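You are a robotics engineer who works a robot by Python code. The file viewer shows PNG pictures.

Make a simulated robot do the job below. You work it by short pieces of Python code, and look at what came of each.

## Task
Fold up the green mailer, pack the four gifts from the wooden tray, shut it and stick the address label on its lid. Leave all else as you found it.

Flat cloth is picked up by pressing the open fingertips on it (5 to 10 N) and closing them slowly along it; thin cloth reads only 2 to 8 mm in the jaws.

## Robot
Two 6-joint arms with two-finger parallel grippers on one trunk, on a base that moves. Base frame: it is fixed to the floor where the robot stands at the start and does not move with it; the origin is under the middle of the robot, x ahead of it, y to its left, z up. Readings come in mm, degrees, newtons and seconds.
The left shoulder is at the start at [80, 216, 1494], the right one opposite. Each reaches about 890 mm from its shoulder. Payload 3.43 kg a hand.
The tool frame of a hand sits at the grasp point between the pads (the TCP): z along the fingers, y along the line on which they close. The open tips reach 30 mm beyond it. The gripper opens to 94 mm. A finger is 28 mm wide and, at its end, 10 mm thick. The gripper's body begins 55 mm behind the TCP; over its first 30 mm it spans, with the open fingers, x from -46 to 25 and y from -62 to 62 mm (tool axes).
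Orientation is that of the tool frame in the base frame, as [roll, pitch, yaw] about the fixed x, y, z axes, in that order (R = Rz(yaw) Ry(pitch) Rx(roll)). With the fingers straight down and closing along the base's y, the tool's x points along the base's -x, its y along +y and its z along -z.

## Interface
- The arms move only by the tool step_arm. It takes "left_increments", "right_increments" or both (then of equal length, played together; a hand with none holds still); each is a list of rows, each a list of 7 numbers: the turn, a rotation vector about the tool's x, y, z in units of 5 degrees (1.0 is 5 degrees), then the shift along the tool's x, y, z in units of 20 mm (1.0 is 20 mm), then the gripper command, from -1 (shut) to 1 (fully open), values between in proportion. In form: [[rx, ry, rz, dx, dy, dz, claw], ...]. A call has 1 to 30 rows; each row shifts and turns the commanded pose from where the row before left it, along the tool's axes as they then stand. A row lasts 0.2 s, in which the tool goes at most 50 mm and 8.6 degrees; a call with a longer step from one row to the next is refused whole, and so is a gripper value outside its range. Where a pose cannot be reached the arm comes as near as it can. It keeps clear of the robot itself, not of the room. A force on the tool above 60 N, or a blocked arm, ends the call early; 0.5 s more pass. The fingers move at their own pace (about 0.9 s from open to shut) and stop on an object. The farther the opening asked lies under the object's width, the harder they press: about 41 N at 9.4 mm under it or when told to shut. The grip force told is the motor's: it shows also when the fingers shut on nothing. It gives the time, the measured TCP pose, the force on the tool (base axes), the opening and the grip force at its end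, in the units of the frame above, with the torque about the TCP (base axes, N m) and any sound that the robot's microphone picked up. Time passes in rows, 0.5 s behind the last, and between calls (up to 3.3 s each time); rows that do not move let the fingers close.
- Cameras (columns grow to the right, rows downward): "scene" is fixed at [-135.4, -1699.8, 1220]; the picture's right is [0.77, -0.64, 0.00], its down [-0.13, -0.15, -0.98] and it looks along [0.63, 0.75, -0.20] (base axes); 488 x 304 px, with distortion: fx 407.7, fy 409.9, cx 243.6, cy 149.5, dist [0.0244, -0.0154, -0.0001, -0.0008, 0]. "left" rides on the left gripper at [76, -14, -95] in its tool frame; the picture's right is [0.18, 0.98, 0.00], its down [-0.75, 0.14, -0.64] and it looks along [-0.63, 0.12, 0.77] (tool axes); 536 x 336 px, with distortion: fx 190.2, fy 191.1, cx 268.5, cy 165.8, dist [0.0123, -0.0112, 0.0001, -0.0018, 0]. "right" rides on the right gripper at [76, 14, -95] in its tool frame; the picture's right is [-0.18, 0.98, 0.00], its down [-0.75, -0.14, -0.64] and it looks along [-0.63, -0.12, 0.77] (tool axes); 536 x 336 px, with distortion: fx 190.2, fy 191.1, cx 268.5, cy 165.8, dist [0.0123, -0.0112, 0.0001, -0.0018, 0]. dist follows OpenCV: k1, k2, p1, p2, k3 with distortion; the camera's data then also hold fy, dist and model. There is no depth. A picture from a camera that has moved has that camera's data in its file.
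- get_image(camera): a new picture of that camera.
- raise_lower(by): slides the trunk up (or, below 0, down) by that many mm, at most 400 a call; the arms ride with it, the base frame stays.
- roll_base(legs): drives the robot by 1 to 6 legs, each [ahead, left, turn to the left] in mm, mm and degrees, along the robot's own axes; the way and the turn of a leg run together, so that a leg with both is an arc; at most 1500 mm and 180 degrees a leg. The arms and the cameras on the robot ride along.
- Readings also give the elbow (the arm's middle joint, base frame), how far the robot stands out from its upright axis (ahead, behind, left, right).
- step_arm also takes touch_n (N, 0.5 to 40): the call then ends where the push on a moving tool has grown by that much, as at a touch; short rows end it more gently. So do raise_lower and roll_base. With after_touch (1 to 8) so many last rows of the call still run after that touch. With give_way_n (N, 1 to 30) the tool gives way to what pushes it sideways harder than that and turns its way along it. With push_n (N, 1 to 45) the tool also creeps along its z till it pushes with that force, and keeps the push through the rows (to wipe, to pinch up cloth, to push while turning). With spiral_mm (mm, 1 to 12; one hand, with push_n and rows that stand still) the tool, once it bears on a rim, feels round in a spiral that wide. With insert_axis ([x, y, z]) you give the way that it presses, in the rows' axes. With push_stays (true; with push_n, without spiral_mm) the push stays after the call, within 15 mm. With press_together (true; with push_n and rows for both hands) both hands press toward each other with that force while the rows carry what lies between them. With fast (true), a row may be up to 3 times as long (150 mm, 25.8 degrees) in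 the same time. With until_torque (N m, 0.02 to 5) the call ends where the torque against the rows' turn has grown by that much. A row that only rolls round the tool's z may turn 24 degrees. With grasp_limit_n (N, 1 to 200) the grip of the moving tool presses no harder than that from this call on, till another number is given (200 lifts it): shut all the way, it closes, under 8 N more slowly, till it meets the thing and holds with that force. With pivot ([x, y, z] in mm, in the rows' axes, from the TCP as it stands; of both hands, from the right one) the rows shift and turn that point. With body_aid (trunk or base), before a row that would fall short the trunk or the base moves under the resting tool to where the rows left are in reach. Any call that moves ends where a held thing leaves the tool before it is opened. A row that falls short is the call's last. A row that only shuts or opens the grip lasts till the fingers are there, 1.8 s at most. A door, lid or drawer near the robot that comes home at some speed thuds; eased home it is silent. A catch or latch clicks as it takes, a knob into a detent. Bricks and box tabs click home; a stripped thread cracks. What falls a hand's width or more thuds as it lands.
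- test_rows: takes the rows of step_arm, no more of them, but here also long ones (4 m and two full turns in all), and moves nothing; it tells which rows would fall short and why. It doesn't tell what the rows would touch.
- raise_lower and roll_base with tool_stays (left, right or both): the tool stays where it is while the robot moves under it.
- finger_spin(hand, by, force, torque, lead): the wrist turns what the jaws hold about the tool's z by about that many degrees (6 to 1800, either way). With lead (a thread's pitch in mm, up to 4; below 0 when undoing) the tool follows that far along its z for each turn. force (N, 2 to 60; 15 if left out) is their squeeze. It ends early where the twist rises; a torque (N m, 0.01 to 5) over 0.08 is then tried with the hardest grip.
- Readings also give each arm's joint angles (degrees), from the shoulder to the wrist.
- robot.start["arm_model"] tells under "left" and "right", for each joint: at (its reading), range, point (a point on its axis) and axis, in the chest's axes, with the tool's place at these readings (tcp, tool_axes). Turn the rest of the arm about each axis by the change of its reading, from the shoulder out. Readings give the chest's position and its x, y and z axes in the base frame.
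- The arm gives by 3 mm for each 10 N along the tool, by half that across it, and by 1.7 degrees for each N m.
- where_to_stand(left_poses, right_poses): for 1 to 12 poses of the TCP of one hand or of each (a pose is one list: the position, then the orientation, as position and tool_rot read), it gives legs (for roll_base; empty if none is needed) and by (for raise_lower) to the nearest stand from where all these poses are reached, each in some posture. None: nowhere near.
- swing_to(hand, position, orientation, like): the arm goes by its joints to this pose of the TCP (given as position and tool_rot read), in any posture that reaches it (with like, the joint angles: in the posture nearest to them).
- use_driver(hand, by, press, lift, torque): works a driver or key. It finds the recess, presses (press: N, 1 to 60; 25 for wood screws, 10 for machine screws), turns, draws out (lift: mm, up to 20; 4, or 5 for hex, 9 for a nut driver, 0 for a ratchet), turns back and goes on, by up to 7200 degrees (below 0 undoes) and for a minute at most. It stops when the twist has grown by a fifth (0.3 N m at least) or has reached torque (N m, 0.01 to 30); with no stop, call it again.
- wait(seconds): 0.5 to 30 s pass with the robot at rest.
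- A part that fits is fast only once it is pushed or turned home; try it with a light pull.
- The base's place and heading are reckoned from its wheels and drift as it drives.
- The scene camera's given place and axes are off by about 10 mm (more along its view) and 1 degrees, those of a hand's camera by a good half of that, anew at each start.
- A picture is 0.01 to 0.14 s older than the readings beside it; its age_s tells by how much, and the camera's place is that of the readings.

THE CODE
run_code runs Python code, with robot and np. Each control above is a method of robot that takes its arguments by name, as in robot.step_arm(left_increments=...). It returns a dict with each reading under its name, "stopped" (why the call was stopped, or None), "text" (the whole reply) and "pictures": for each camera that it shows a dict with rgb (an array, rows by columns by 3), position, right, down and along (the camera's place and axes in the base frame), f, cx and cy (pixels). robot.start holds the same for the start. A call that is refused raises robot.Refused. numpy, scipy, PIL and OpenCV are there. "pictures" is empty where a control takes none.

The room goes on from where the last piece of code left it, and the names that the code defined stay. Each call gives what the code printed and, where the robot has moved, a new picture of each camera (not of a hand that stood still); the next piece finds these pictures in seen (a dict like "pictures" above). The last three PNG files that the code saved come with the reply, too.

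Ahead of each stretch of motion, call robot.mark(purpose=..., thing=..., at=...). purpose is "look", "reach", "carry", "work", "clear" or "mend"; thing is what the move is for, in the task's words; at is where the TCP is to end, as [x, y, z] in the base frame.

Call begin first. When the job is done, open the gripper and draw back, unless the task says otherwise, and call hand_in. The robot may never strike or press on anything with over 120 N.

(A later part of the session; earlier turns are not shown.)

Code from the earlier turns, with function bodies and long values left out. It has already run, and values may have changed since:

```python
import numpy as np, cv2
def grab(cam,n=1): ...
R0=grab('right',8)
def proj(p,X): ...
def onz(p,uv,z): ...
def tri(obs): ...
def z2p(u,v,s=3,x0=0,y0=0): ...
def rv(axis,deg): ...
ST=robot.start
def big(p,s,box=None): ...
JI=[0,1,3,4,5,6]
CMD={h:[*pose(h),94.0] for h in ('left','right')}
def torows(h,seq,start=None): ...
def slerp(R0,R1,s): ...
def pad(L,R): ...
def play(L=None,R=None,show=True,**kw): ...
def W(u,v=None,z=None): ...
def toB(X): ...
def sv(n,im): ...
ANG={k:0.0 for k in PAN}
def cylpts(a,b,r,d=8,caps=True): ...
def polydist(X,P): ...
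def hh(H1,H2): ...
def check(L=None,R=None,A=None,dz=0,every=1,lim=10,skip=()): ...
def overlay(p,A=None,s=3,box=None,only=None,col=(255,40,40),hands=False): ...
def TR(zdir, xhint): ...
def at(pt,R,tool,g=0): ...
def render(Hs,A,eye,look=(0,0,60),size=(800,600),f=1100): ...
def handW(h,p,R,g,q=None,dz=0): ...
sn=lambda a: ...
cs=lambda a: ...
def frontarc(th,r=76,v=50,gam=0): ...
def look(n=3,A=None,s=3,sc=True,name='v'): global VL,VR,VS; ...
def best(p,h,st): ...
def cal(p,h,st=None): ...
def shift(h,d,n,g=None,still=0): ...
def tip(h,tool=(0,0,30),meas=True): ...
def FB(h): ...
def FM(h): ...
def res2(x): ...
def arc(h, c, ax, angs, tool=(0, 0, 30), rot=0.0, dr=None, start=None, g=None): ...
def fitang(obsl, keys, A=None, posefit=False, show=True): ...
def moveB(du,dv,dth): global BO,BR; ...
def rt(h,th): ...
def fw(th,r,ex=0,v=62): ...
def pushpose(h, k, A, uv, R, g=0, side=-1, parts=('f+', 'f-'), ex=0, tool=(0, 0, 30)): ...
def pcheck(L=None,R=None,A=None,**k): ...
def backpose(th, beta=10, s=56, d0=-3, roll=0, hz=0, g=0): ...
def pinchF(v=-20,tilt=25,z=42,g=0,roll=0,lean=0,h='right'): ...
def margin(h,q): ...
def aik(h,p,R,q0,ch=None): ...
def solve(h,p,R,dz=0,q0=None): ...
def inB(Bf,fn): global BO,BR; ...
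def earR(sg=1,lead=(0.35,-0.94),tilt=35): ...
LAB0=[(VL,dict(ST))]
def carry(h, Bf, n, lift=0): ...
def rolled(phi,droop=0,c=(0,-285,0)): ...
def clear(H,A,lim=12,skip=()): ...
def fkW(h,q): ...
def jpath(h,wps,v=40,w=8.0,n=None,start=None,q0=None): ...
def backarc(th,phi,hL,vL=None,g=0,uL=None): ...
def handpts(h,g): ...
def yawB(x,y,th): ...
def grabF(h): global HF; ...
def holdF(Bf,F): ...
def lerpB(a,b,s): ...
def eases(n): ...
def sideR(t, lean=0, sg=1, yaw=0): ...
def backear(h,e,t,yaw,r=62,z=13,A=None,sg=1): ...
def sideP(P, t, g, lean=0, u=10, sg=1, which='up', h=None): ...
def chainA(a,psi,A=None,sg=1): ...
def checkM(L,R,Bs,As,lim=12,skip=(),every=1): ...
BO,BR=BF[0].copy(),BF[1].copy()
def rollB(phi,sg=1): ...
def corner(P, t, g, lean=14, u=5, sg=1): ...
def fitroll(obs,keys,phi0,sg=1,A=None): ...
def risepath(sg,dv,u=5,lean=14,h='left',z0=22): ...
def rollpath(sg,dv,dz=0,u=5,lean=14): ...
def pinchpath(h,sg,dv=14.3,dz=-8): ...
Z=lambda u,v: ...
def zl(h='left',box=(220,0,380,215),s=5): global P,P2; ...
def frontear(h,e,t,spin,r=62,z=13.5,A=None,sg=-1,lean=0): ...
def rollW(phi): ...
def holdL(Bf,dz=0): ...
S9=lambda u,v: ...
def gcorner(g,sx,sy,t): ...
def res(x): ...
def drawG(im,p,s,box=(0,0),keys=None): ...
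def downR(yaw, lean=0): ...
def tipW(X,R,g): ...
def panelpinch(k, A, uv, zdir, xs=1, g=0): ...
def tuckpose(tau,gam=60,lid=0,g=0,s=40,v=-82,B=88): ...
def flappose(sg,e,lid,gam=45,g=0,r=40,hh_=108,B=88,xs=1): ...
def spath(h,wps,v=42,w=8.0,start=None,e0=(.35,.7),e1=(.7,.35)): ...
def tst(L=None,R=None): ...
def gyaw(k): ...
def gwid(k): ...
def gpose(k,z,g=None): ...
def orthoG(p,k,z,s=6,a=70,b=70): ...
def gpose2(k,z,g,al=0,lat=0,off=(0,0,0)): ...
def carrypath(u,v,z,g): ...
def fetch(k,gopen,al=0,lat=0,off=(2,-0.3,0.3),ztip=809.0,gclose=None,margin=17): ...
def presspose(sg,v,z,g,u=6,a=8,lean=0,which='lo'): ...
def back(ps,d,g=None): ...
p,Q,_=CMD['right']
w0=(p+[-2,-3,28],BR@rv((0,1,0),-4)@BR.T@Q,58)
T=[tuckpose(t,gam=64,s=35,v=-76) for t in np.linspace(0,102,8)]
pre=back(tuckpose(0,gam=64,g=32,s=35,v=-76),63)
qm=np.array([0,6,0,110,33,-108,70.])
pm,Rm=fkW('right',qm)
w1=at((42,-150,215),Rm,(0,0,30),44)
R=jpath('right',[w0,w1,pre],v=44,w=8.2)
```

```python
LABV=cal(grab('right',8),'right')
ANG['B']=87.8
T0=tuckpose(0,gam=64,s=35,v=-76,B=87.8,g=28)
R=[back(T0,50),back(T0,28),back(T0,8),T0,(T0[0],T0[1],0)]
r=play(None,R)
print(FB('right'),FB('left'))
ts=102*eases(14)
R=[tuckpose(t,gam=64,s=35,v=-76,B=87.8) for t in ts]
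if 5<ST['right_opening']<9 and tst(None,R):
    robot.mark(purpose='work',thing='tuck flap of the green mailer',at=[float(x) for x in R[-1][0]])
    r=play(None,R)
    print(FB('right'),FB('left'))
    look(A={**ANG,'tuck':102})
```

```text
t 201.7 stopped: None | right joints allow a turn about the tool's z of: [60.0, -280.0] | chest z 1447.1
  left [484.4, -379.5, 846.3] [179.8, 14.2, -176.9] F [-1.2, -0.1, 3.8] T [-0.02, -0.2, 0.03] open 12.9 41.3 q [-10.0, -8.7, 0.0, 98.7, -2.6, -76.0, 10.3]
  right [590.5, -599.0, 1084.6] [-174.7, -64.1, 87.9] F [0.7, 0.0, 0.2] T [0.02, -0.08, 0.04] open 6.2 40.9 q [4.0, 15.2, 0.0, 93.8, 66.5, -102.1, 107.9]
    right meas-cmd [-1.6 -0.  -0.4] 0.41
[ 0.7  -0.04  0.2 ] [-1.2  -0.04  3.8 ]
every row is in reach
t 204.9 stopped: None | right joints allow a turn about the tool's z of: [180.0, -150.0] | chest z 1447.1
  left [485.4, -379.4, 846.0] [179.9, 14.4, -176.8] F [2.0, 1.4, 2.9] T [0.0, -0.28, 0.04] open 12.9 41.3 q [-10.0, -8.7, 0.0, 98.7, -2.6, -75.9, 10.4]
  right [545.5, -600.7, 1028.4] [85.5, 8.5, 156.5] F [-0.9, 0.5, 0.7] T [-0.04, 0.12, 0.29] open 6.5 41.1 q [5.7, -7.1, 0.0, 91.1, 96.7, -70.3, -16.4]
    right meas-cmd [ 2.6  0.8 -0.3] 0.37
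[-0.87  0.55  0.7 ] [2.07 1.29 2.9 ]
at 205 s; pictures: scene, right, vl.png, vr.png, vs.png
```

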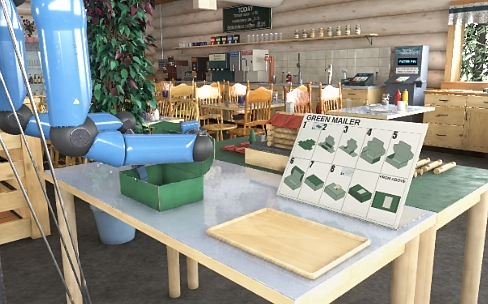

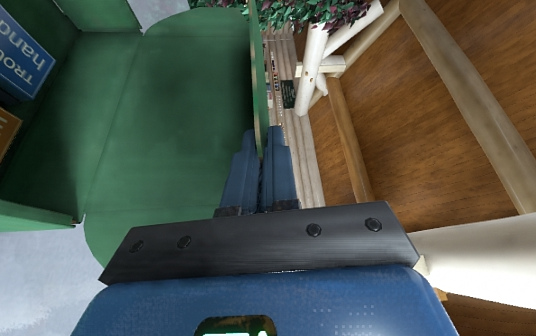

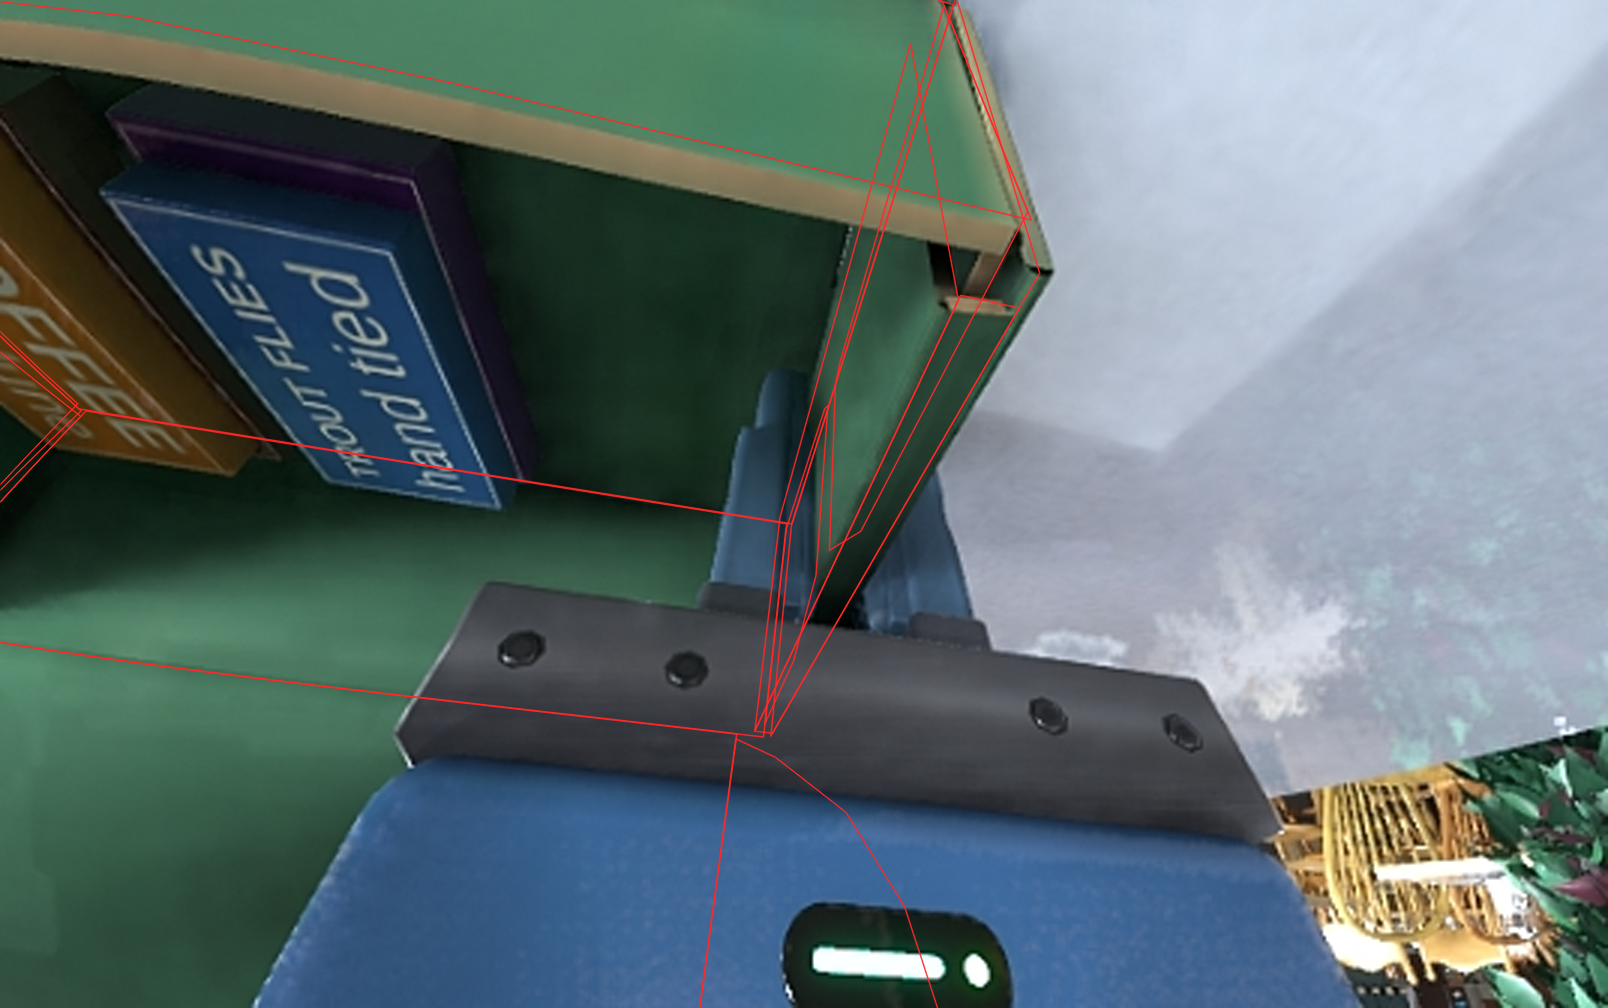

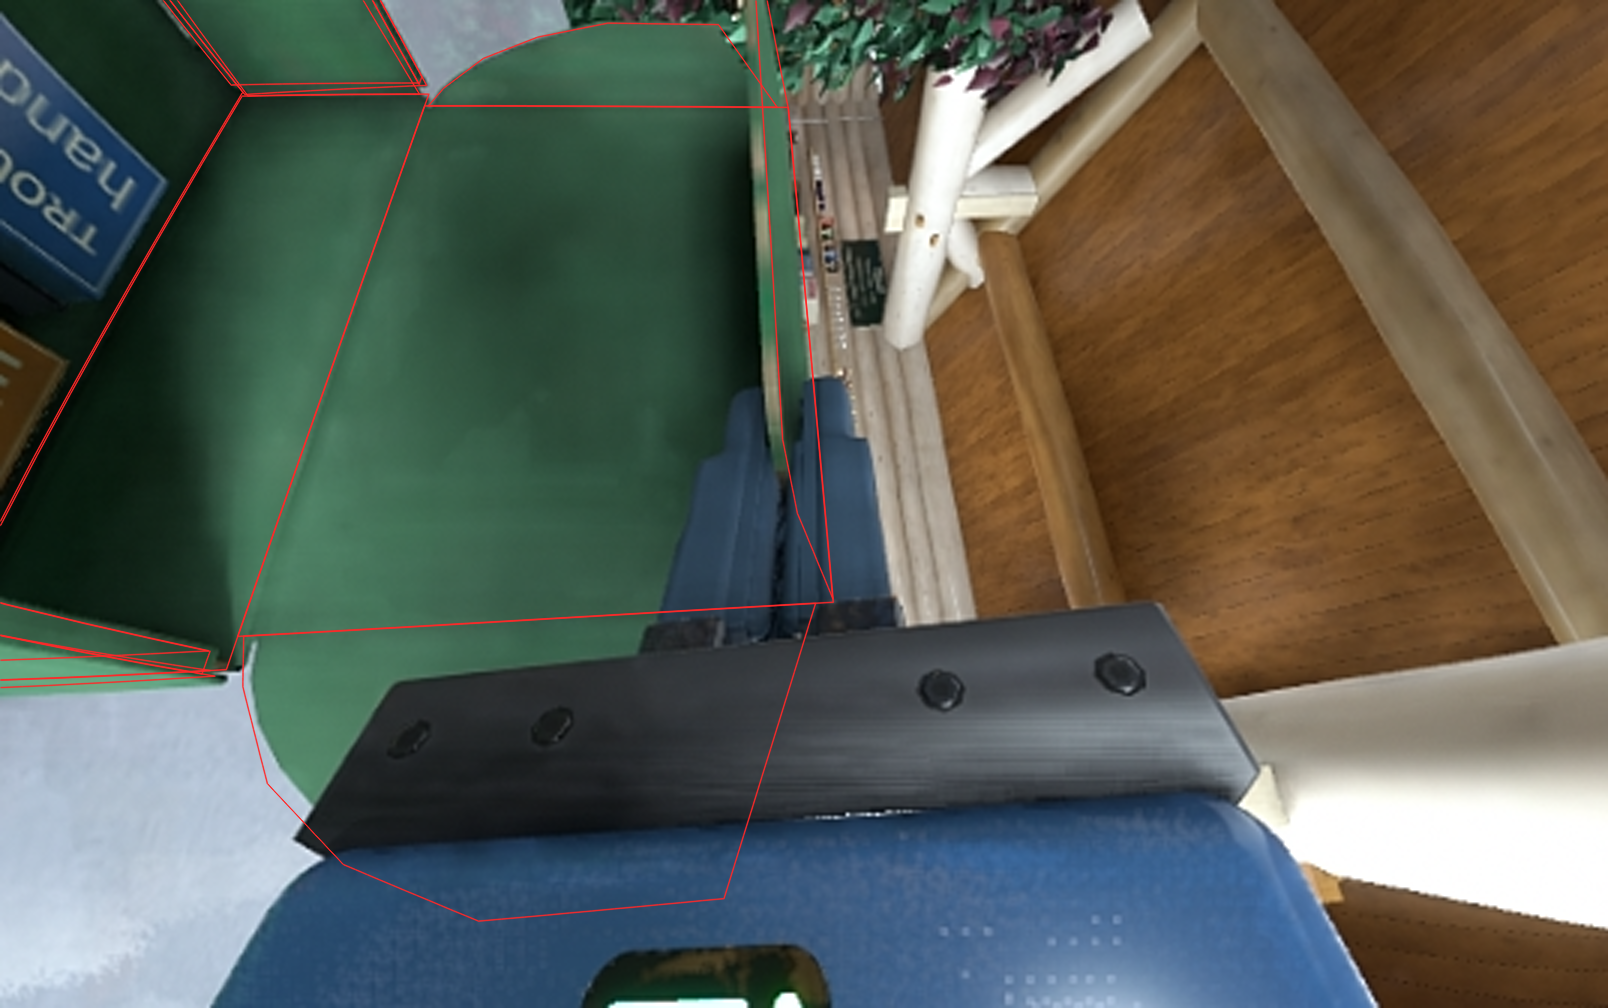

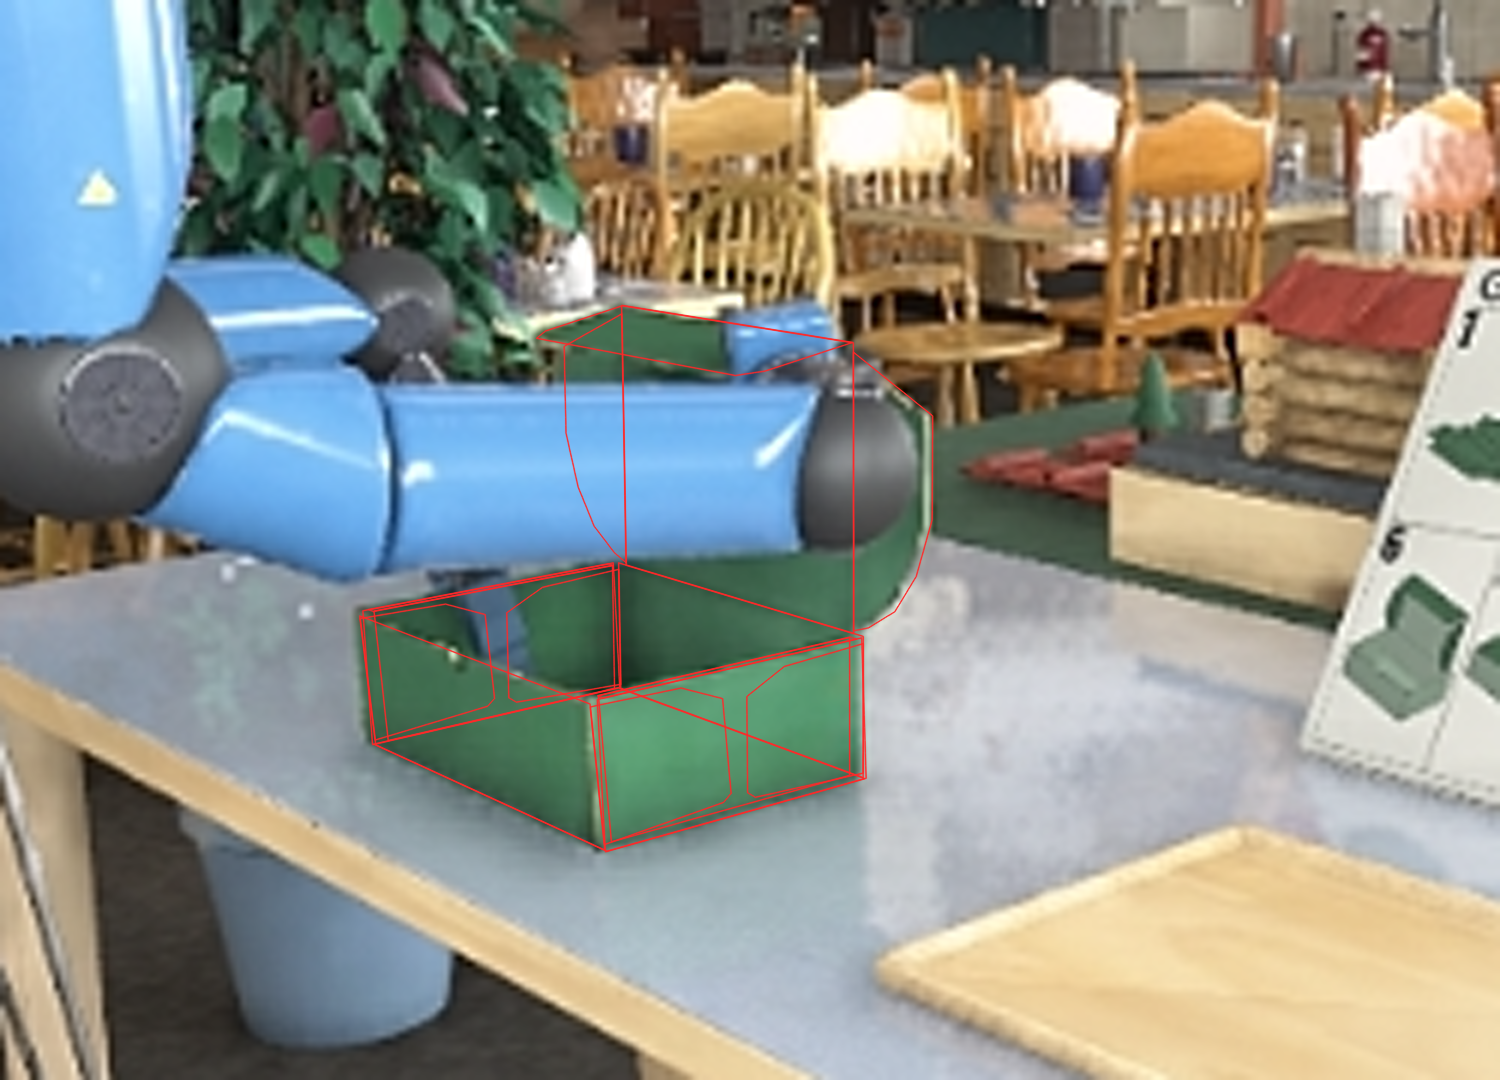

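```python
ANG['tuck']=57
FP=dict(gam=48,r=33,hh_=78,xs=-1,B=88)
SK=('eFL','eBL','eFR','eBR')
seq=[(0,0),(30,0),(60,0),(91,4),(91,25),(91,45)]
As=[{**ANG,'B':88,'lid':l,'dL':e,'dR':e} for e,l in seq]
L=[flappose(1,e,l,g=6,**FP) for e,l in seq]; R=[flappose(-1,e,l,g=6,**FP) for e,l in seq]
L.append(back(L[-1],55,22)); R.append(back(R[-1],55,22)); As.append(As[-1])
check(L,R,As,lim=22,skip=SK+('dL','dR'))
def longrows(h,seq): return torows(h,seq)
preL=back(flappose(1,0,0,g=30,**FP),72); preR=back(flappose(-1,0,0,g=30,**FP),72)
check([preL],[preR],ANG,lim=25,skip=SK)
def q_rows(h,wps):
    # coarse joint-space lead-in, only for testing
    return jpath(h,wps,v=150,w=25)
Lt=[(CMD['left'][0]+[0,0,90],CMD['left'][1],30)]; Lt+=jpath('left',[preL],v=150,w=25,start=Lt[0]); Rt_=[back(CMD['right'],60,60)]; Rt_+=jpath('right',[preR],v=150,w=25,start=Rt_[0])
Lt,Rt_=pad(Lt,Rt_); print(len(Lt))
print(robot.test_rows(left_increments=torows('left',Lt+L),right_increments=torows('right',Rt_+R))['text'])
```

```text
0  l q[16, 17, 83, 42, -110, -94] {'f+:lid': 21.7, 'f-:lid': 21.7} r q[6, 14, 87, 43, -104, -85] {'f+:lid': 21.7, 'f-:lid': 21.7} hh 273.2
1  l q[17, 1, 104, 40, -95, -69] {'f+:lid': 21.7, 'f-:lid': 21.7} r q[4, -1, 107, 37, -87, -59] {'f+:lid': 21.7, 'f-:lid': 21.7} hh 254.1
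2  l q[7, -12, 118, 25, -74, -37] {'f+:lid': 21.7, 'f-:lid': 21.7} r q[-10, -11, 118, 15, -69, -20] {'f+:lid': 21.7, 'f-:lid': 21.7} hh 221.4
3  l q[-15, -18, 121, -13, -61, 18] {'f+:lid': 21.7, 'f-:lid': 21.3, 'body:tuck': 13.1} r q[-32, -12, 116, -24, -67, 35] {'f+:lid': 21.3, 'f-:lid': 21.7, 'body:tuck': 13.1} hh 133.1
4  l q[-22, -29, 112, -47, -28, 54] {'f+:lid': 21.7, 'f-:lid': 21.3, 'body:tuck': 13.1} r q[-43, -22, 108, -59, -47, 71] {'f+:lid': 21.3, 'f-:lid': 21.7, 'body:tuck': 13.1} hh 133.1
5  l q[-28, -27, 91, -123, -34, 132] {'f+:lid': 21.7, 'f+:Lo': 19.3, 'f+:Li': 19.4, 'f-:lid': 21.3, 'f-:Li': 21.3, 'body:F': 18.3, 'body:tuck': 13.1, 'body:Lo': 15.9, 'body:Li': 16.2} r q[-51, -20, 87, -102, -53, 116] {'f+:lid': 21.3, 'f+:Ri': 21.3, 'f-:lid': 21.7, 'f-:Ro': 19.3, 'f-:Ri': 19.4, 'body:F': 18.3, 'body:tuck': 13.1, 'body:Ro': 15.9, 'body:Ri': 16.2} hh 133.1
6  l q[-44, -34, 95, -111, -48, 125] {} r q[-66, -24, 90, -95, -67, 114] {} hh 131.8
0  l q[22, 21, 87, 45, -119, -92] ERR 4 {'f+:dL': 18.4, 'f-:dL': 19.4} r q[12, 17, 93, 45, -114, -83] {'f+:dR': 19.4, 'f-:dR': 18.4} hh 369.5
waypoint out of reach 4.5 [  22.   21.    0.   87.   45. -119.  -92.]
7
left hand would fall short: row 5, 6, 7 (row 5: joint 5 at its end (1 is at the shoulder); short by 7.0 mm and 3.0 degrees; another posture of the arm reaches the last pose; with body_aid the robot looks for a place from which the rows are in reach)
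right hand would fall short: row 14 (row 14: the arm would meet the robot's body; short by 11.0 mm and 0.0 degrees; no clear posture reaches the last pose from here; it does with the base 0.0 mm ahead and 100.0 to the left; it does with the tool turned by [-1.0, 15.0, 0.0] degrees about the base axes; with body_aid the robot looks for a place from which the rows are in reach)
at 205 s; pictures: scene
```

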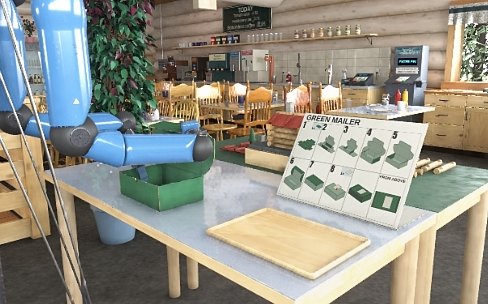

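```python
print(type(LAB0),len(LAB0),[type(x) for x in LAB0[0]])
LA=LAB0[0][0]; print(LA['position'],LABV['position'])
print(proj(LA,[[880,-60,870]]),proj(LABV,[[880,-60,870]]))
c=proj(LA,[[880,-60,850]])[0].astype(int); bx=(max(0,c[0]-70),max(0,c[1]-55),c[0]+70,c[1]+55); print(bx)
sv('z1',big(LA,8,bx)); sv('z2',big(LABV,12,(325,0,405,55)))
c0=cal(R0,'right',robot.start) if False else R0
c=proj(R0,[[880,-60,850]])[0].astype(int); bx0=(max(0,c[0]-60),max(0,c[1]-45),c[0]+60,c[1]+45); print(R0['position'],bx0); sv('z3',big(R0,9,bx0))
```

```text
<class 'list'> 1 [<class 'dict'>, <class 'dict'>]
[ 306.93 -466.88 1025.67] [ 618.9  -710.41 1223.74]
[[ 57.93 234.56]] [[376.53   1.23]]
(0, np.int64(172), np.int64(135), np.int64(282))
[ 203.5 -673.  1136.3] (np.int64(444), np.int64(199), np.int64(564), np.int64(289))
at 205 s; pictures: z1.png, z2.png, z3.png
```

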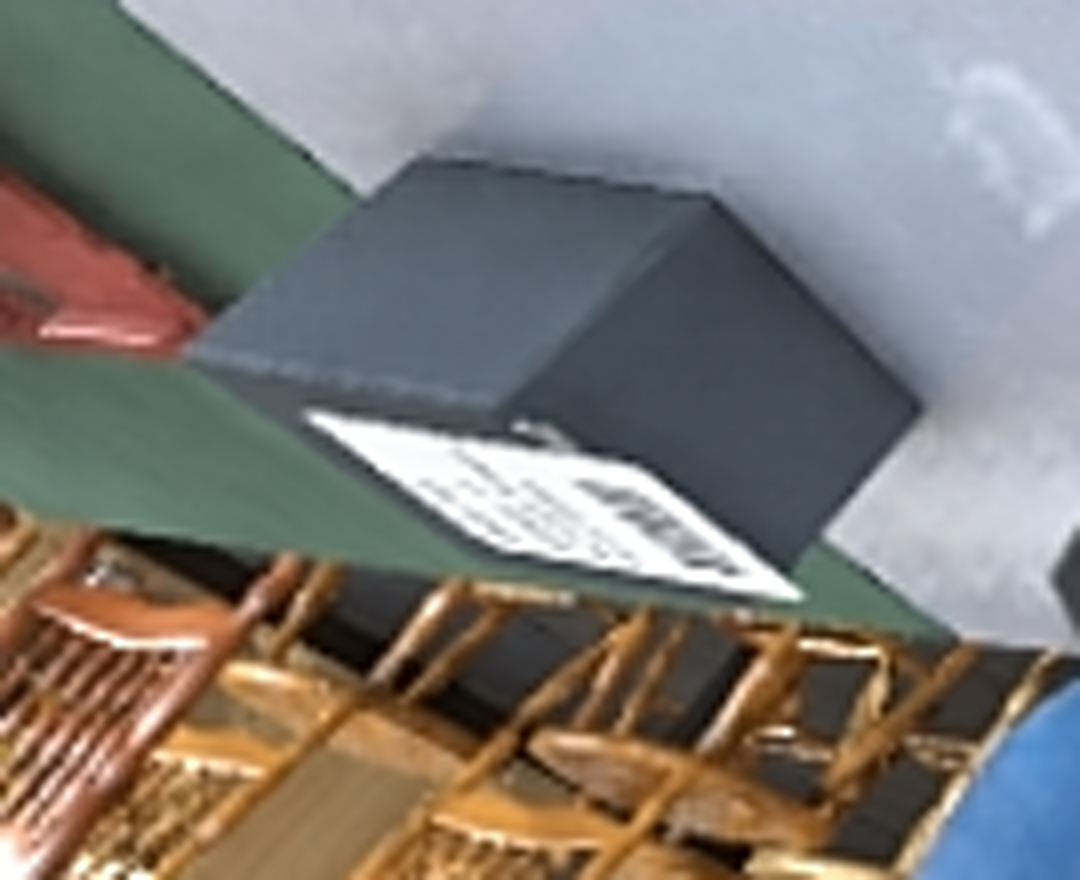

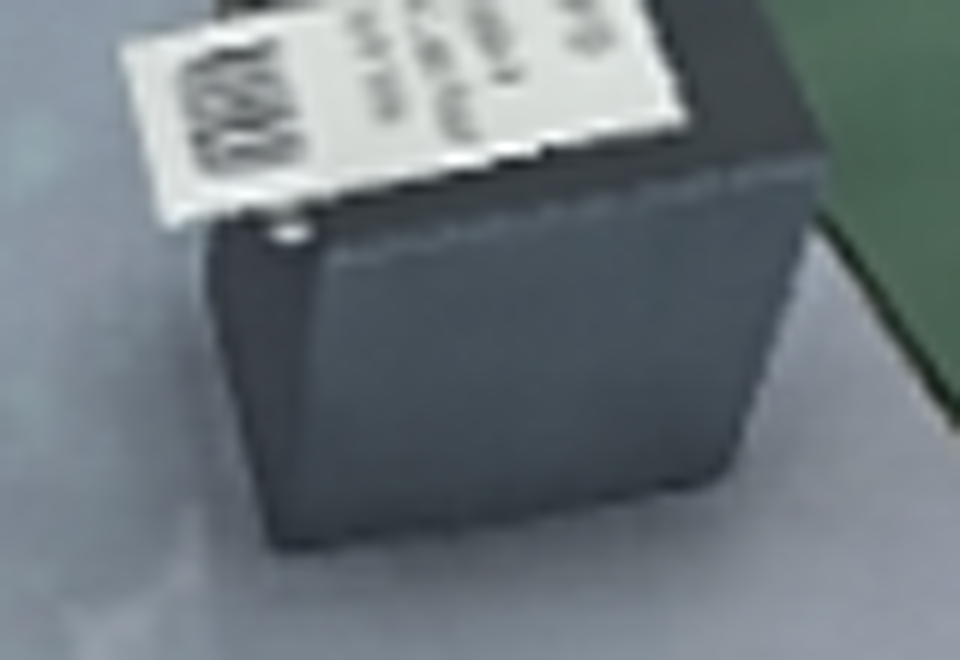

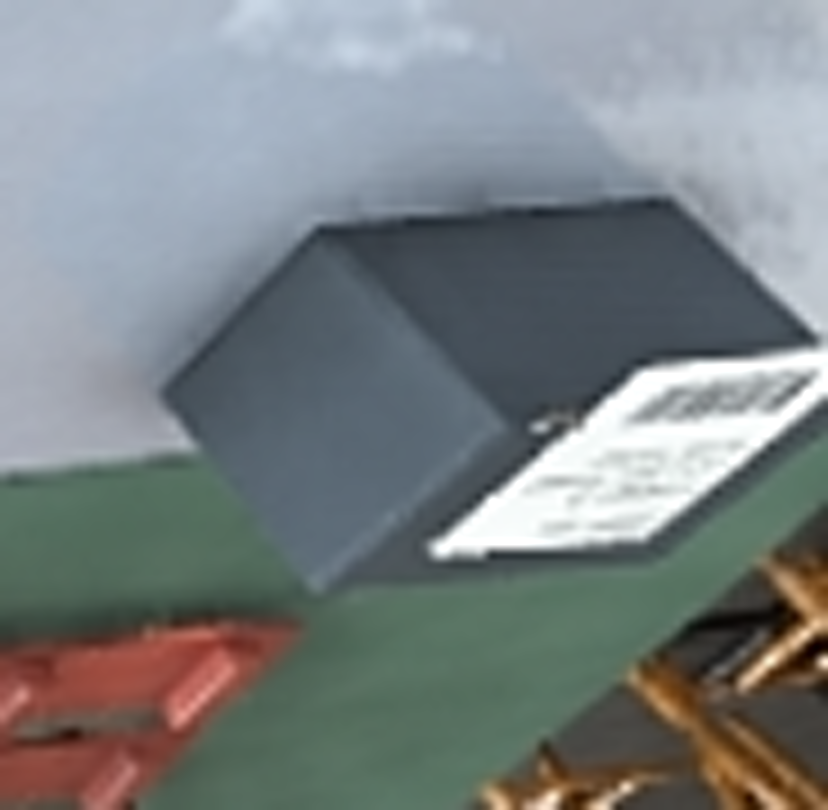

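```python
Za=lambda u,v:z2p(u,v,8,0,172); Zb=lambda u,v:z2p(u,v,12,325,0)
pts={'lab near right':((637,466),(167,228)),'lab near left':((805,598),(119,43)),'lab far right':((300,410),(688,124)),'disp bot near right':((708,193),(273,551)),'disp bot far right':((420,157),(727,485)),'disp top near right':((505,410),(325,262)),'disp top far right':((180,357),(828,157))}
LP={}
for k,(a,b) in pts.items():
    X,e=tri([(LA,Za(*a)),(LABV,Zb(*b))]); LP[k]=X; print(k,X.round(1),e)
print('far left',onz(LA,Za(500,548),LP['lab near right'][2])[0].round(1),'disp bot near left',onz(LA,Za(922,408),800)[0].round(1))
print(ST['stands out'])
```

```text
lab near right [ 764.2 -114.   875.7] [array([-0.2,  0.6]), array([0.1, 0.6])]
lab near left [766.  -39.  876.7] [array([-0.2,  1. ]), array([0.1, 0.9])]
lab far right [ 877.2 -118.4  875.9] [array([-0.2,  0.6]), array([0. , 0.6])]
disp bot near right [ 794.8 -136.4  804.3] [array([-0.3,  1.1]), array([0., 1.])]
disp bot far right [ 903.1 -138.6  801.4] [array([-0.1,  0.3]), array([-0. ,  0.3])]
disp top near right [ 796.8 -130.8  871.8] [array([-0. ,  0.1]), array([0., 0.])]
disp top far right [ 901.4 -138.3  874.7] [array([-0.1,  0.5]), array([-0. ,  0.5])]
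far left [874.8 -45.  875.7] disp bot near left [804.3 -18.  800. ]
[499.0, 345.0, 344.0, 342.0]
at 205 s; pictures: none, as the robot has not moved
```

```python
B0=(BO.copy(),BR.copy()); print(B0[0])
def labR(yaw,pitch,xs=1):
    # fingers along the heading yaw, pitched down; jaws close up and down; xs: camera to the left (1) or right (-1)
    z=np.array([cs(yaw)*cs(pitch),sn(yaw)*cs(pitch),-sn(pitch)]); x=xs*np.array([-sn(yaw),cs(yaw),0]); return np.c_[x,np.cross(z,x),z]
def qs(h,p,dzs=(0,)): return ' '.join((lambda q,e:str(np.round(q[JI]).astype(int).tolist())+('!%d'%e if e>0.5 else ''))(*solve(h,p[0],p[1],dz)).ljust(36) for dz in dzs)
for BF in (yawB(585,-520,3),yawB(560,-520,3)):
    def f():
        for sg,h in ((1,'left'),(-1,'right')):
            a=flappose(sg,0,0,g=30,**FP); print(h,'pre',qs(h,(a[0]+BR@np.array([0,sg*55,15]),a[1])))
            for e,l in ((0,0),(91,4),(91,45)): print(h,e,l,qs(h,flappose(sg,e,l,**FP)))
            print(h,'out',qs(h,back(flappose(sg,91,45,**FP),55)))
        for xs in (1,-1): print('place',xs,qs('left',tipW(W(-37,0,97),labR(3,15,xs),0),(0,-120,-200)))
    print(BF[0]); inB(BF,f)
for xs in (1,-1): print('pick',xs,qs('left',tipW((786,-77,875),labR(-2,0,xs),0),(-120,-160,-200,-240)))
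```

```text
[ 494.93 -500.94  801.1 ]
[ 585.  -520.   801.1]
left pre [17, 34, 58, 41, -105, -100]        
left 0 0 [11, 32, 60, 41, -101, -96]         
left 91 4 [-15, -3, 107, -13, -62, 18]        
left 91 45 [-23, -14, 83, 56, 28, -50]         
left out [-30, -22, 89, 63, 34, -55]         
right pre [13, 32, 62, 42, -104, -96]         
right 0 0 [8, 30, 63, 42, -99, -92]           
right 91 4 [-21, -2, 106, -17, -63, 24]        
right 91 45 [-30, -12, 81, 66, 34, -58]         
right out [-39, -19, 87, 72, 42, -62]         
place 1 [-49, -11, 84, -85, -47, 9]          [-49, -15, 110, -67, -52, -19]       [-49, -14, 123, -58, -59, -35]      
place -1 [-49, -11, 84, 95, 47, 9]            [-49, -15, 110, -67, -52, 161]       [-49, -14, 123, -58, -59, 145]      
[ 560.  -520.   801.1]
left pre [18, 30, 66, 41, -108, -98]         
left 0 0 [12, 27, 68, 42, -103, -94]         
left 91 4 [-16, -7, 111, -13, -62, 19]        
left 91 45 [-25, -18, 85, 58, 30, -51]         
left out [-34, -25, 91, 65, 38, -56]         
right pre [14, 27, 70, 42, -106, -94]         
right 0 0 [8, 25, 71, 42, -101, -90]          
right 91 4 [-23, -5, 109, -18, -64, 26]        
right 91 45 [-34, -15, 83, 68, 38, -59]         
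right out [-44, -22, 89, 75, 47, -62]         
place 1 [-53, -13, 87, -84, -51, 10]         [-53, -18, 112, -68, -56, -16]       [-53, -16, 126, -60, -62, -32]      
place -1 [-53, -13, 87, 96, 51, 10]           [-53, -18, 112, -68, -56, 164]       [-53, -16, 126, -60, -62, 148]      
pick 1 [31, 32, 34, -60, 42, -38]           [31, 27, 51, -73, 38, -21]           [31, 24, 62, -85, 36, -6]            [31, 23, 71, -96, 36, 7]            
pick -1 [31, 32, 34, 120, -42, -38]          [31, 27, 51, 107, -38, -21]          [31, 24, 62, 95, -36, -6]            [31, 23, 71, 84, -36, 7]
at 205 s; pictures: none, as the robot has not moved
```

```python
BF=yawB(575,-518,3)
def flappre(sg,g=30):
    a=flappose(sg,0,0,g=g,**FP); return (a[0]+BR@np.array([0,sg*62,12]),a[1],g)
preR=inB(BF,lambda:flappre(-1))
p,Q,_=CMD['right']; c0=(p,Q,68)
w0=back(c0,35,68); w1=(p-75*Q[:,2]+BR@np.array([25,-12,0]),slerp(Q,preR[1],.1),62)
w2=(preR[0]+BR@np.array([-35,-18,12]),slerp(Q,preR[1],.72),40)
R=[c0]+spath('right',[w0,w1,w2,preR],start=c0,v=36,e0=(.3,.7))
n=len(R); ss=[0,0,0]+list(eases(n-4))+[1]
Bs=[lerpB(B0,BF,s_) for s_ in ss]
p,Q,g=CMD['left']; L=[(b[0]+b[1]@(B0[1].T@(p-B0[0]))+[0,0,1.5*np.sin(np.pi*s_)],b[1]@B0[1].T@Q,g) for b,s_ in zip(Bs,ss)]
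checkM(L,R,Bs,[{**ANG,'tuck':65}],lim=20,skip=SK+('Lo','Li','floor'))
ok=tst(L,R)
```

```text
0  l q[-10, -9, 99, -2, -76, 10] {'f+:table': 13.8, 'f-:table': 13.8} r q[6, -7, 91, 97, -71, -17] {'f+:tuck': -1.0, 'f-:lid': 11.7} hh 160.5
1  l q[-10, -9, 99, -2, -76, 10] {'f+:table': 13.8, 'f-:table': 13.8} r q[7, -8, 92, 96, -72, -17] {'f+:tuck': -1.1, 'f-:lid': 18.0} hh 166.3
2  l q[-10, -9, 99, -2, -76, 10] {'f+:table': 13.8, 'f-:table': 13.8} r q[12, -9, 92, 96, -77, -17] {'f+:tuck': 0.2} hh 185.8
3  l q[-10, -8, 98, -2, -76, 10] {'f+:table': 14.0, 'f-:table': 14.0} r q[19, -5, 89, 93, -87, -20] {} hh 221.9
4  l q[-10, -7, 97, -3, -76, 10] {'f+:table': 14.4, 'f-:table': 14.4} r q[22, 0, 85, 89, -94, -26] {} hh 242.1
5  l q[-10, -6, 96, -3, -76, 10] {'f+:table': 14.7, 'f-:table': 14.7} r q[23, 5, 82, 86, -99, -32] {'f-:dR': 17.4} hh 255.4
6  l q[-10, -5, 95, -3, -76, 11] {'f+:table': 15.0, 'f-:table': 15.0} r q[24, 9, 78, 82, -103, -38] {} hh 269.0
7  l q[-11, -4, 94, -3, -76, 11] {'f+:table': 15.2, 'f-:table': 15.2} r q[25, 14, 74, 78, -106, -45] {} hh 280.9
8  l q[-11, -3, 93, -3, -76, 11] {'f+:table': 15.3, 'f-:table': 15.3} r q[24, 18, 70, 74, -109, -52] {} hh 289.8
9  l q[-11, -2, 92, -3, -76, 11] {'f+:table': 15.3, 'f-:table': 15.3} r q[24, 21, 67, 69, -110, -59] {} hh 297.5
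10  l q[-11, -1, 91, -3, -76, 11] {'f+:table': 15.2, 'f-:table': 15.2} r q[23, 25, 64, 64, -110, -67] {} hh 301.2
11  l q[-11, 0, 89, -3, -76, 11] {'f+:table': 15.0, 'f-:table': 15.0} r q[22, 27, 62, 60, -110, -74] {} hh 302.3
12  l q[-11, 1, 88, -3, -76, 11] {'f+:table': 14.7, 'f-:table': 14.7} r q[20, 29, 62, 55, -109, -80] {} hh 301.0
13  l q[-11, 2, 87, -3, -75, 11] {'f+:table': 14.4, 'f-:table': 14.4} r q[19, 30, 62, 50, -108, -86] {} hh 297.2
14  l q[-11, 4, 85, -3, -75, 11] {'f+:table': 14.0, 'f-:table': 14.0} r q[17, 30, 63, 46, -107, -91] {} hh 291.4
15  l q[-11, 4, 85, -3, -75, 11] {'f+:table': 13.8, 'f-:table': 13.8} r q[15, 30, 64, 43, -105, -94] {} hh 286.8
16  l q[-11, 4, 85, -3, -75, 11] {'f+:table': 13.8, 'f-:table': 13.8} r q[14, 30, 65, 42, -105, -96] {} hh 285.0
every row is in reach
at 205 s; pictures: scene
```

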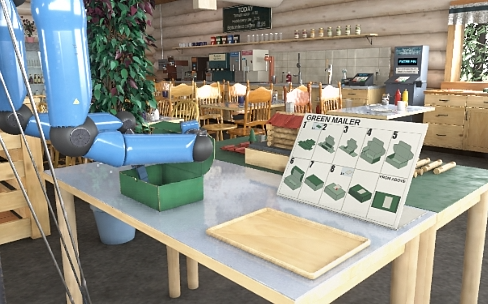

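```python
import inspect
names=['upd','sync','pose','play','tst','spath','jpath','hold','pad','shift','arc','back','eases','tipW','downR','sideR','labR','tip','pushpose','panelpinch','tuckpose','flappose','flappre','presspose','qs','check','checkM','look','fitang','frames','polys','pp','W','toB','yawB','lerpB','inB','moveB','at']
for a,b in zip(L,R): print(np.round(a[0]),a[2],np.round(b[0]),b[2])
look()
```

```text
[ 484. -379.  846.] 0 [ 543. -602. 1029.] 68
[ 484. -379.  846.] 0 [ 537. -611. 1028.] 68.0
[ 484. -379.  846.] 0 [ 529. -634. 1026.] 67.94430171533658
[ 487. -380.  846.] 0 [ 535. -669. 1024.] 63.900615548526815
[ 494. -382.  847.] 0 [ 545. -692. 1022.] 60.385784114747494
[ 501. -383.  847.] 0 [ 556. -708. 1020.] 57.64177796219408
[ 507. -384.  847.] 0 [ 569. -722. 1017.] 54.89777180964066
[ 514. -386.  848.] 0 [ 582. -735. 1015.] 52.15376565708724
[ 521. -387.  848.] 0 [ 596. -745. 1013.] 49.40975950453383
[ 527. -389.  848.] 0 [ 610. -753. 1010.] 46.66575335198041
[ 534. -390.  848.] 0 [ 623. -759. 1008.] 43.921747199427
[ 541. -391.  847.] 0 [ 635. -762. 1005.] 41.17774104687358
[ 547. -393.  847.] 0 [ 646. -761. 1002.] 38.423564341685896
[ 554. -394.  847.] 0 [ 656. -758.  999.] 35.66173996736266
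[ 561. -396.  846.] 0 [ 665. -752.  996.] 32.89991559303941
[ 564. -396.  846.] 0 [ 671. -746.  993.] 30.966638531013146
[ 564. -396.  846.] 0 [ 674. -742.  992.] 30.000000000000004
at 205 s; pictures: vl.png, vr.png, vs.png
```

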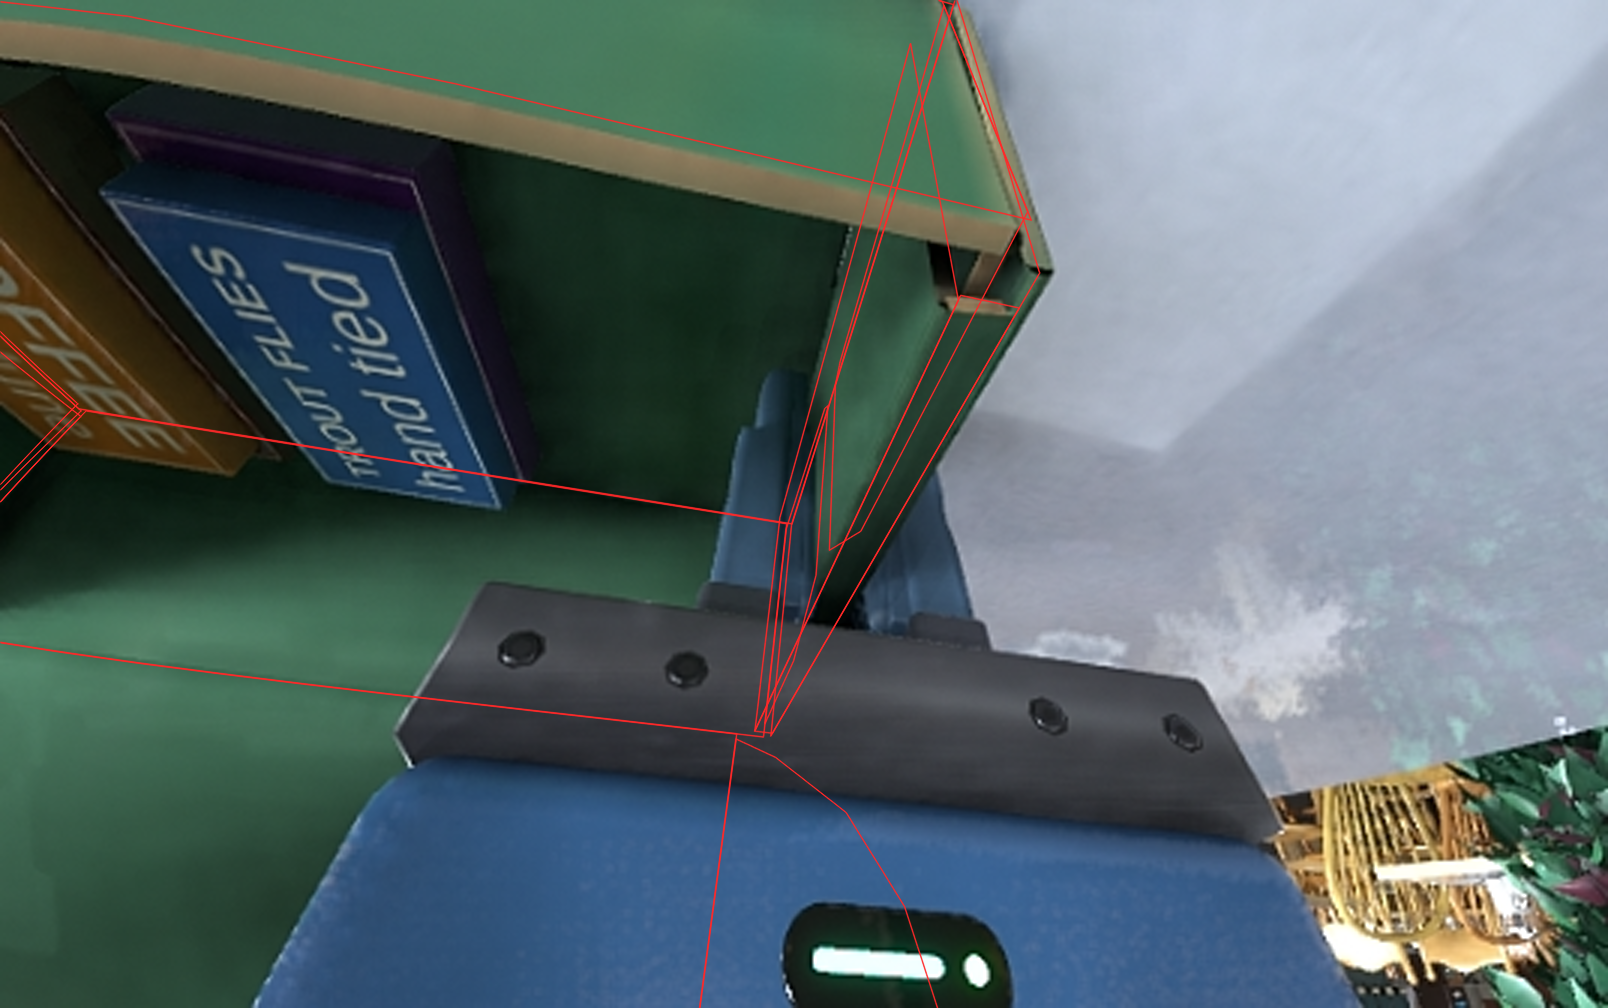

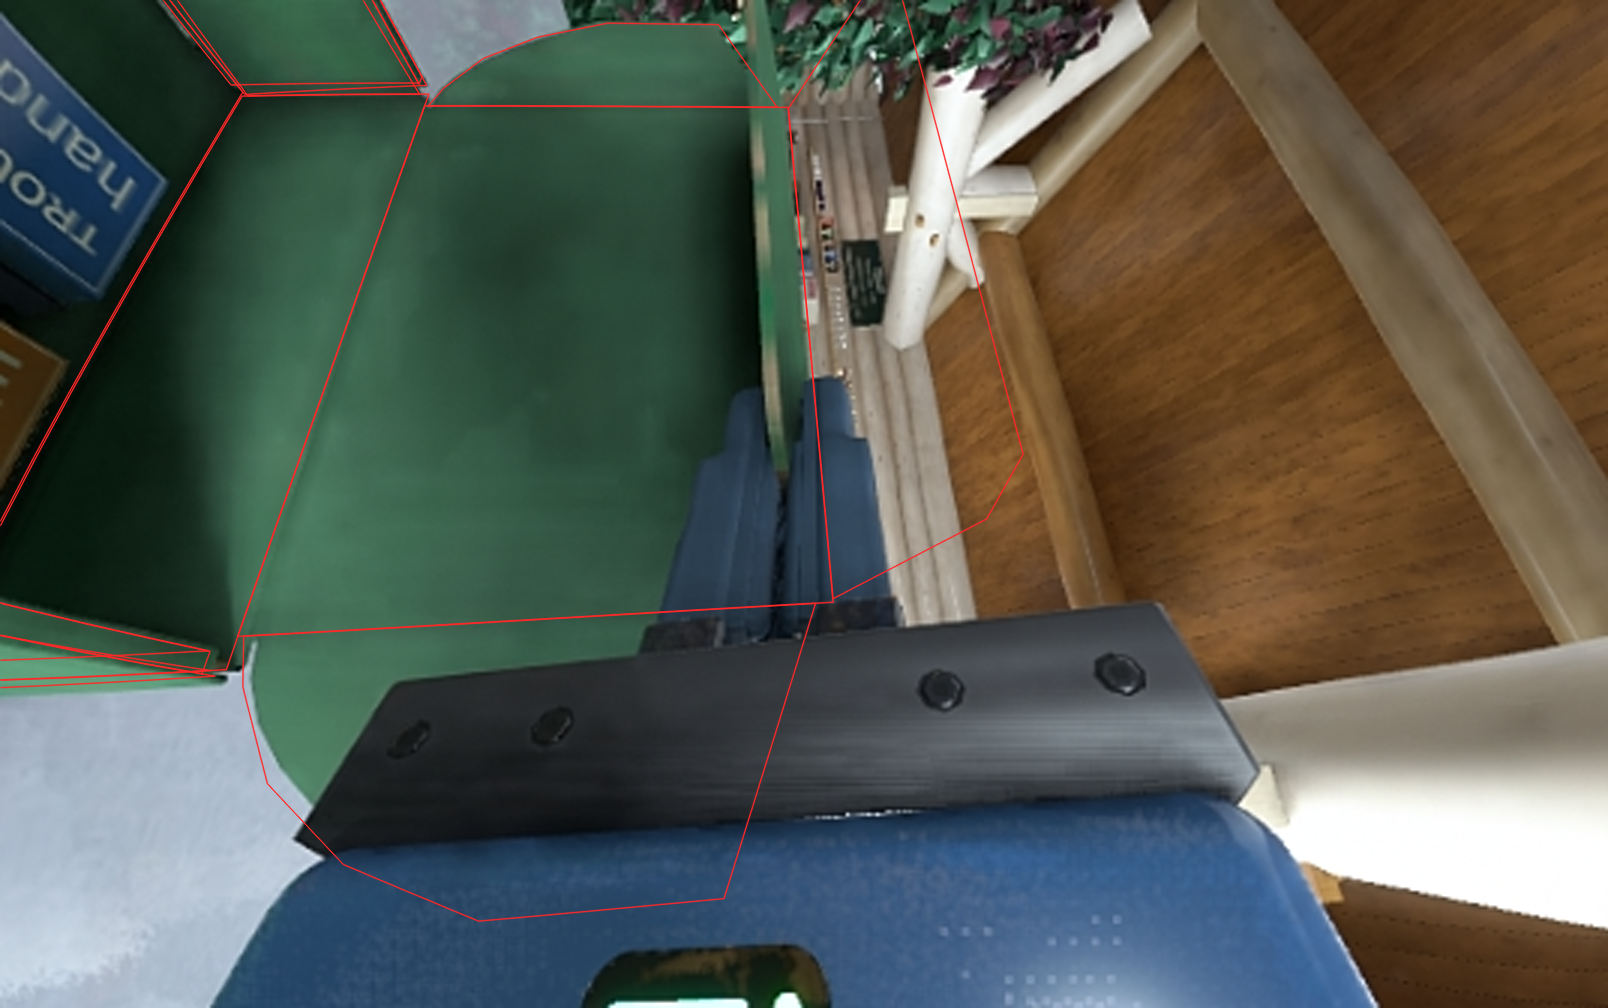

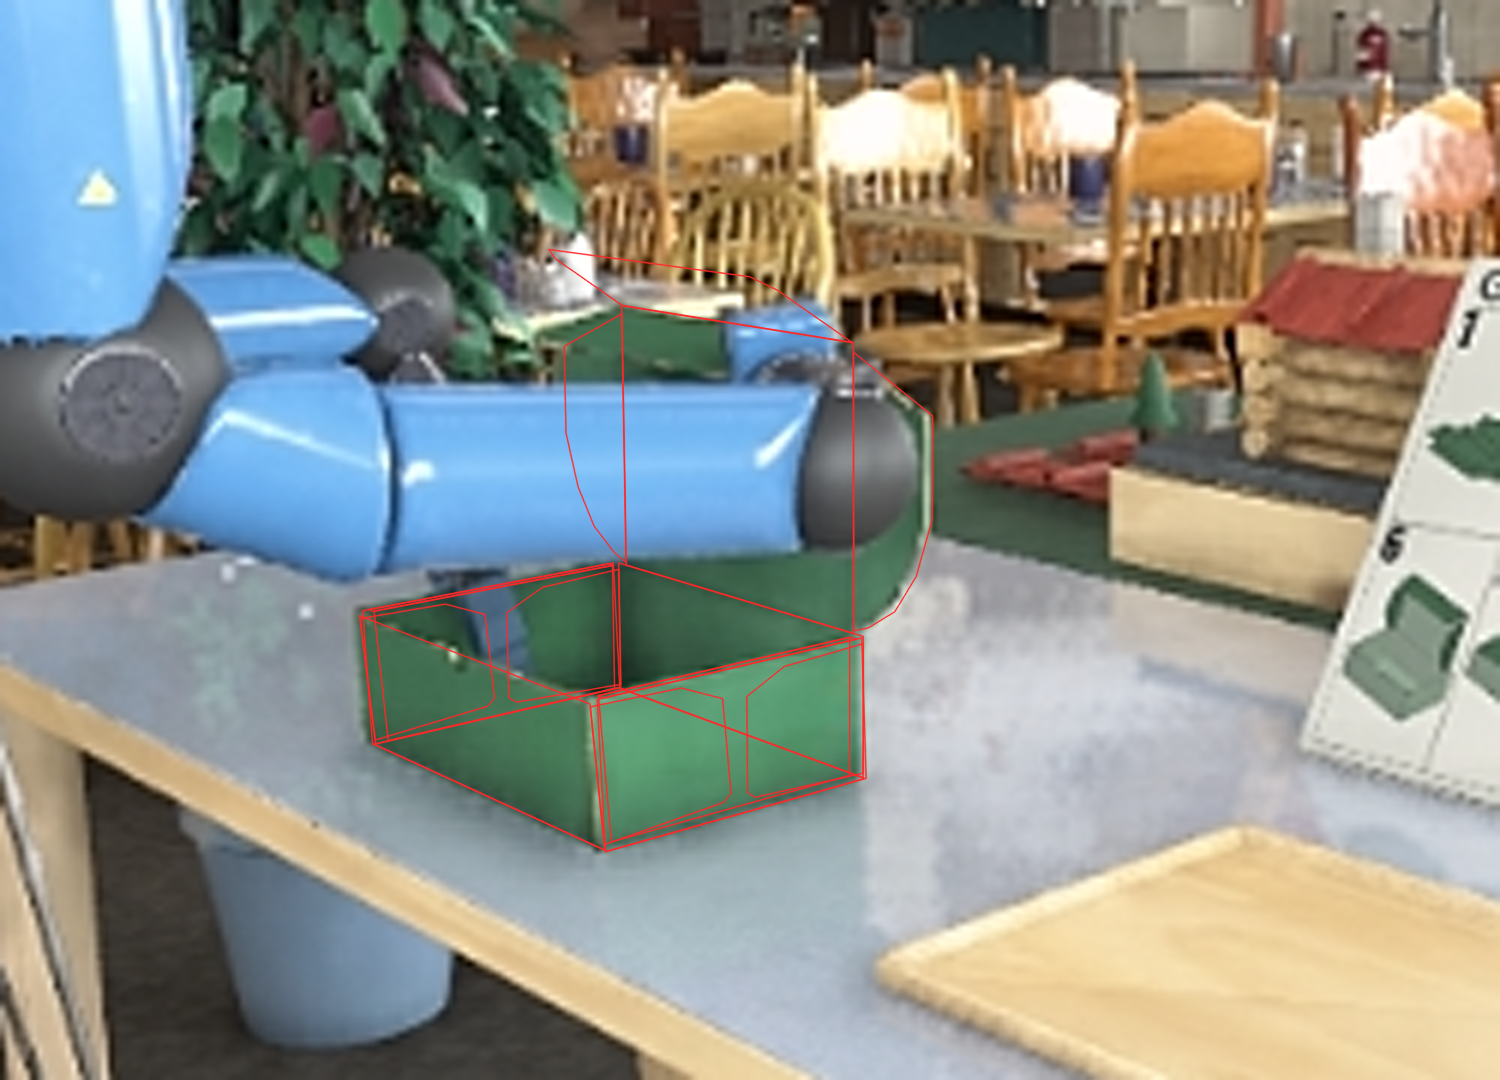

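```python
robot.mark(purpose='reach',thing='right dust flap of the lid',at=R[-1][0].round().tolist())
r=play(L[:1]+L,[(CMD['right'][0],CMD['right'][1],68)]+R)
BO,BR=BF[0].copy(),BF[1].copy()
look()
```

```text
t 210.0 stopped: None | left joints allow a turn about the tool's z of: [180.0, -160.0] / right joints allow a turn about the tool's z of: [260.0, -70.0] | chest z 1447.1
  left [566.4, -397.7, 847.4] [179.9, 14.3, -177.1] F [-2.4, 0.0, 3.8] T [0.03, -0.32, -0.12] open 12.9 41.4 q [-11.2, 4.3, 0.0, 84.7, -2.9, -75.0, 11.5]
  right [674.0, -743.9, 989.5] [177.3, 42.0, -88.9] F [0.6, -0.2, -0.5] T [-0.01, -0.02, 0.02] open 34.0 0.0 q [14.3, 30.5, 0.0, 64.3, 41.5, -104.3, -96.0]
    left meas-cmd [ 2.4 -1.2  1.1] 0.14
    right meas-cmd [-0.1 -1.7 -2.3] 0.1
at 210 s; pictures: scene, right, left, vl.png, vr.png, vs.png
```

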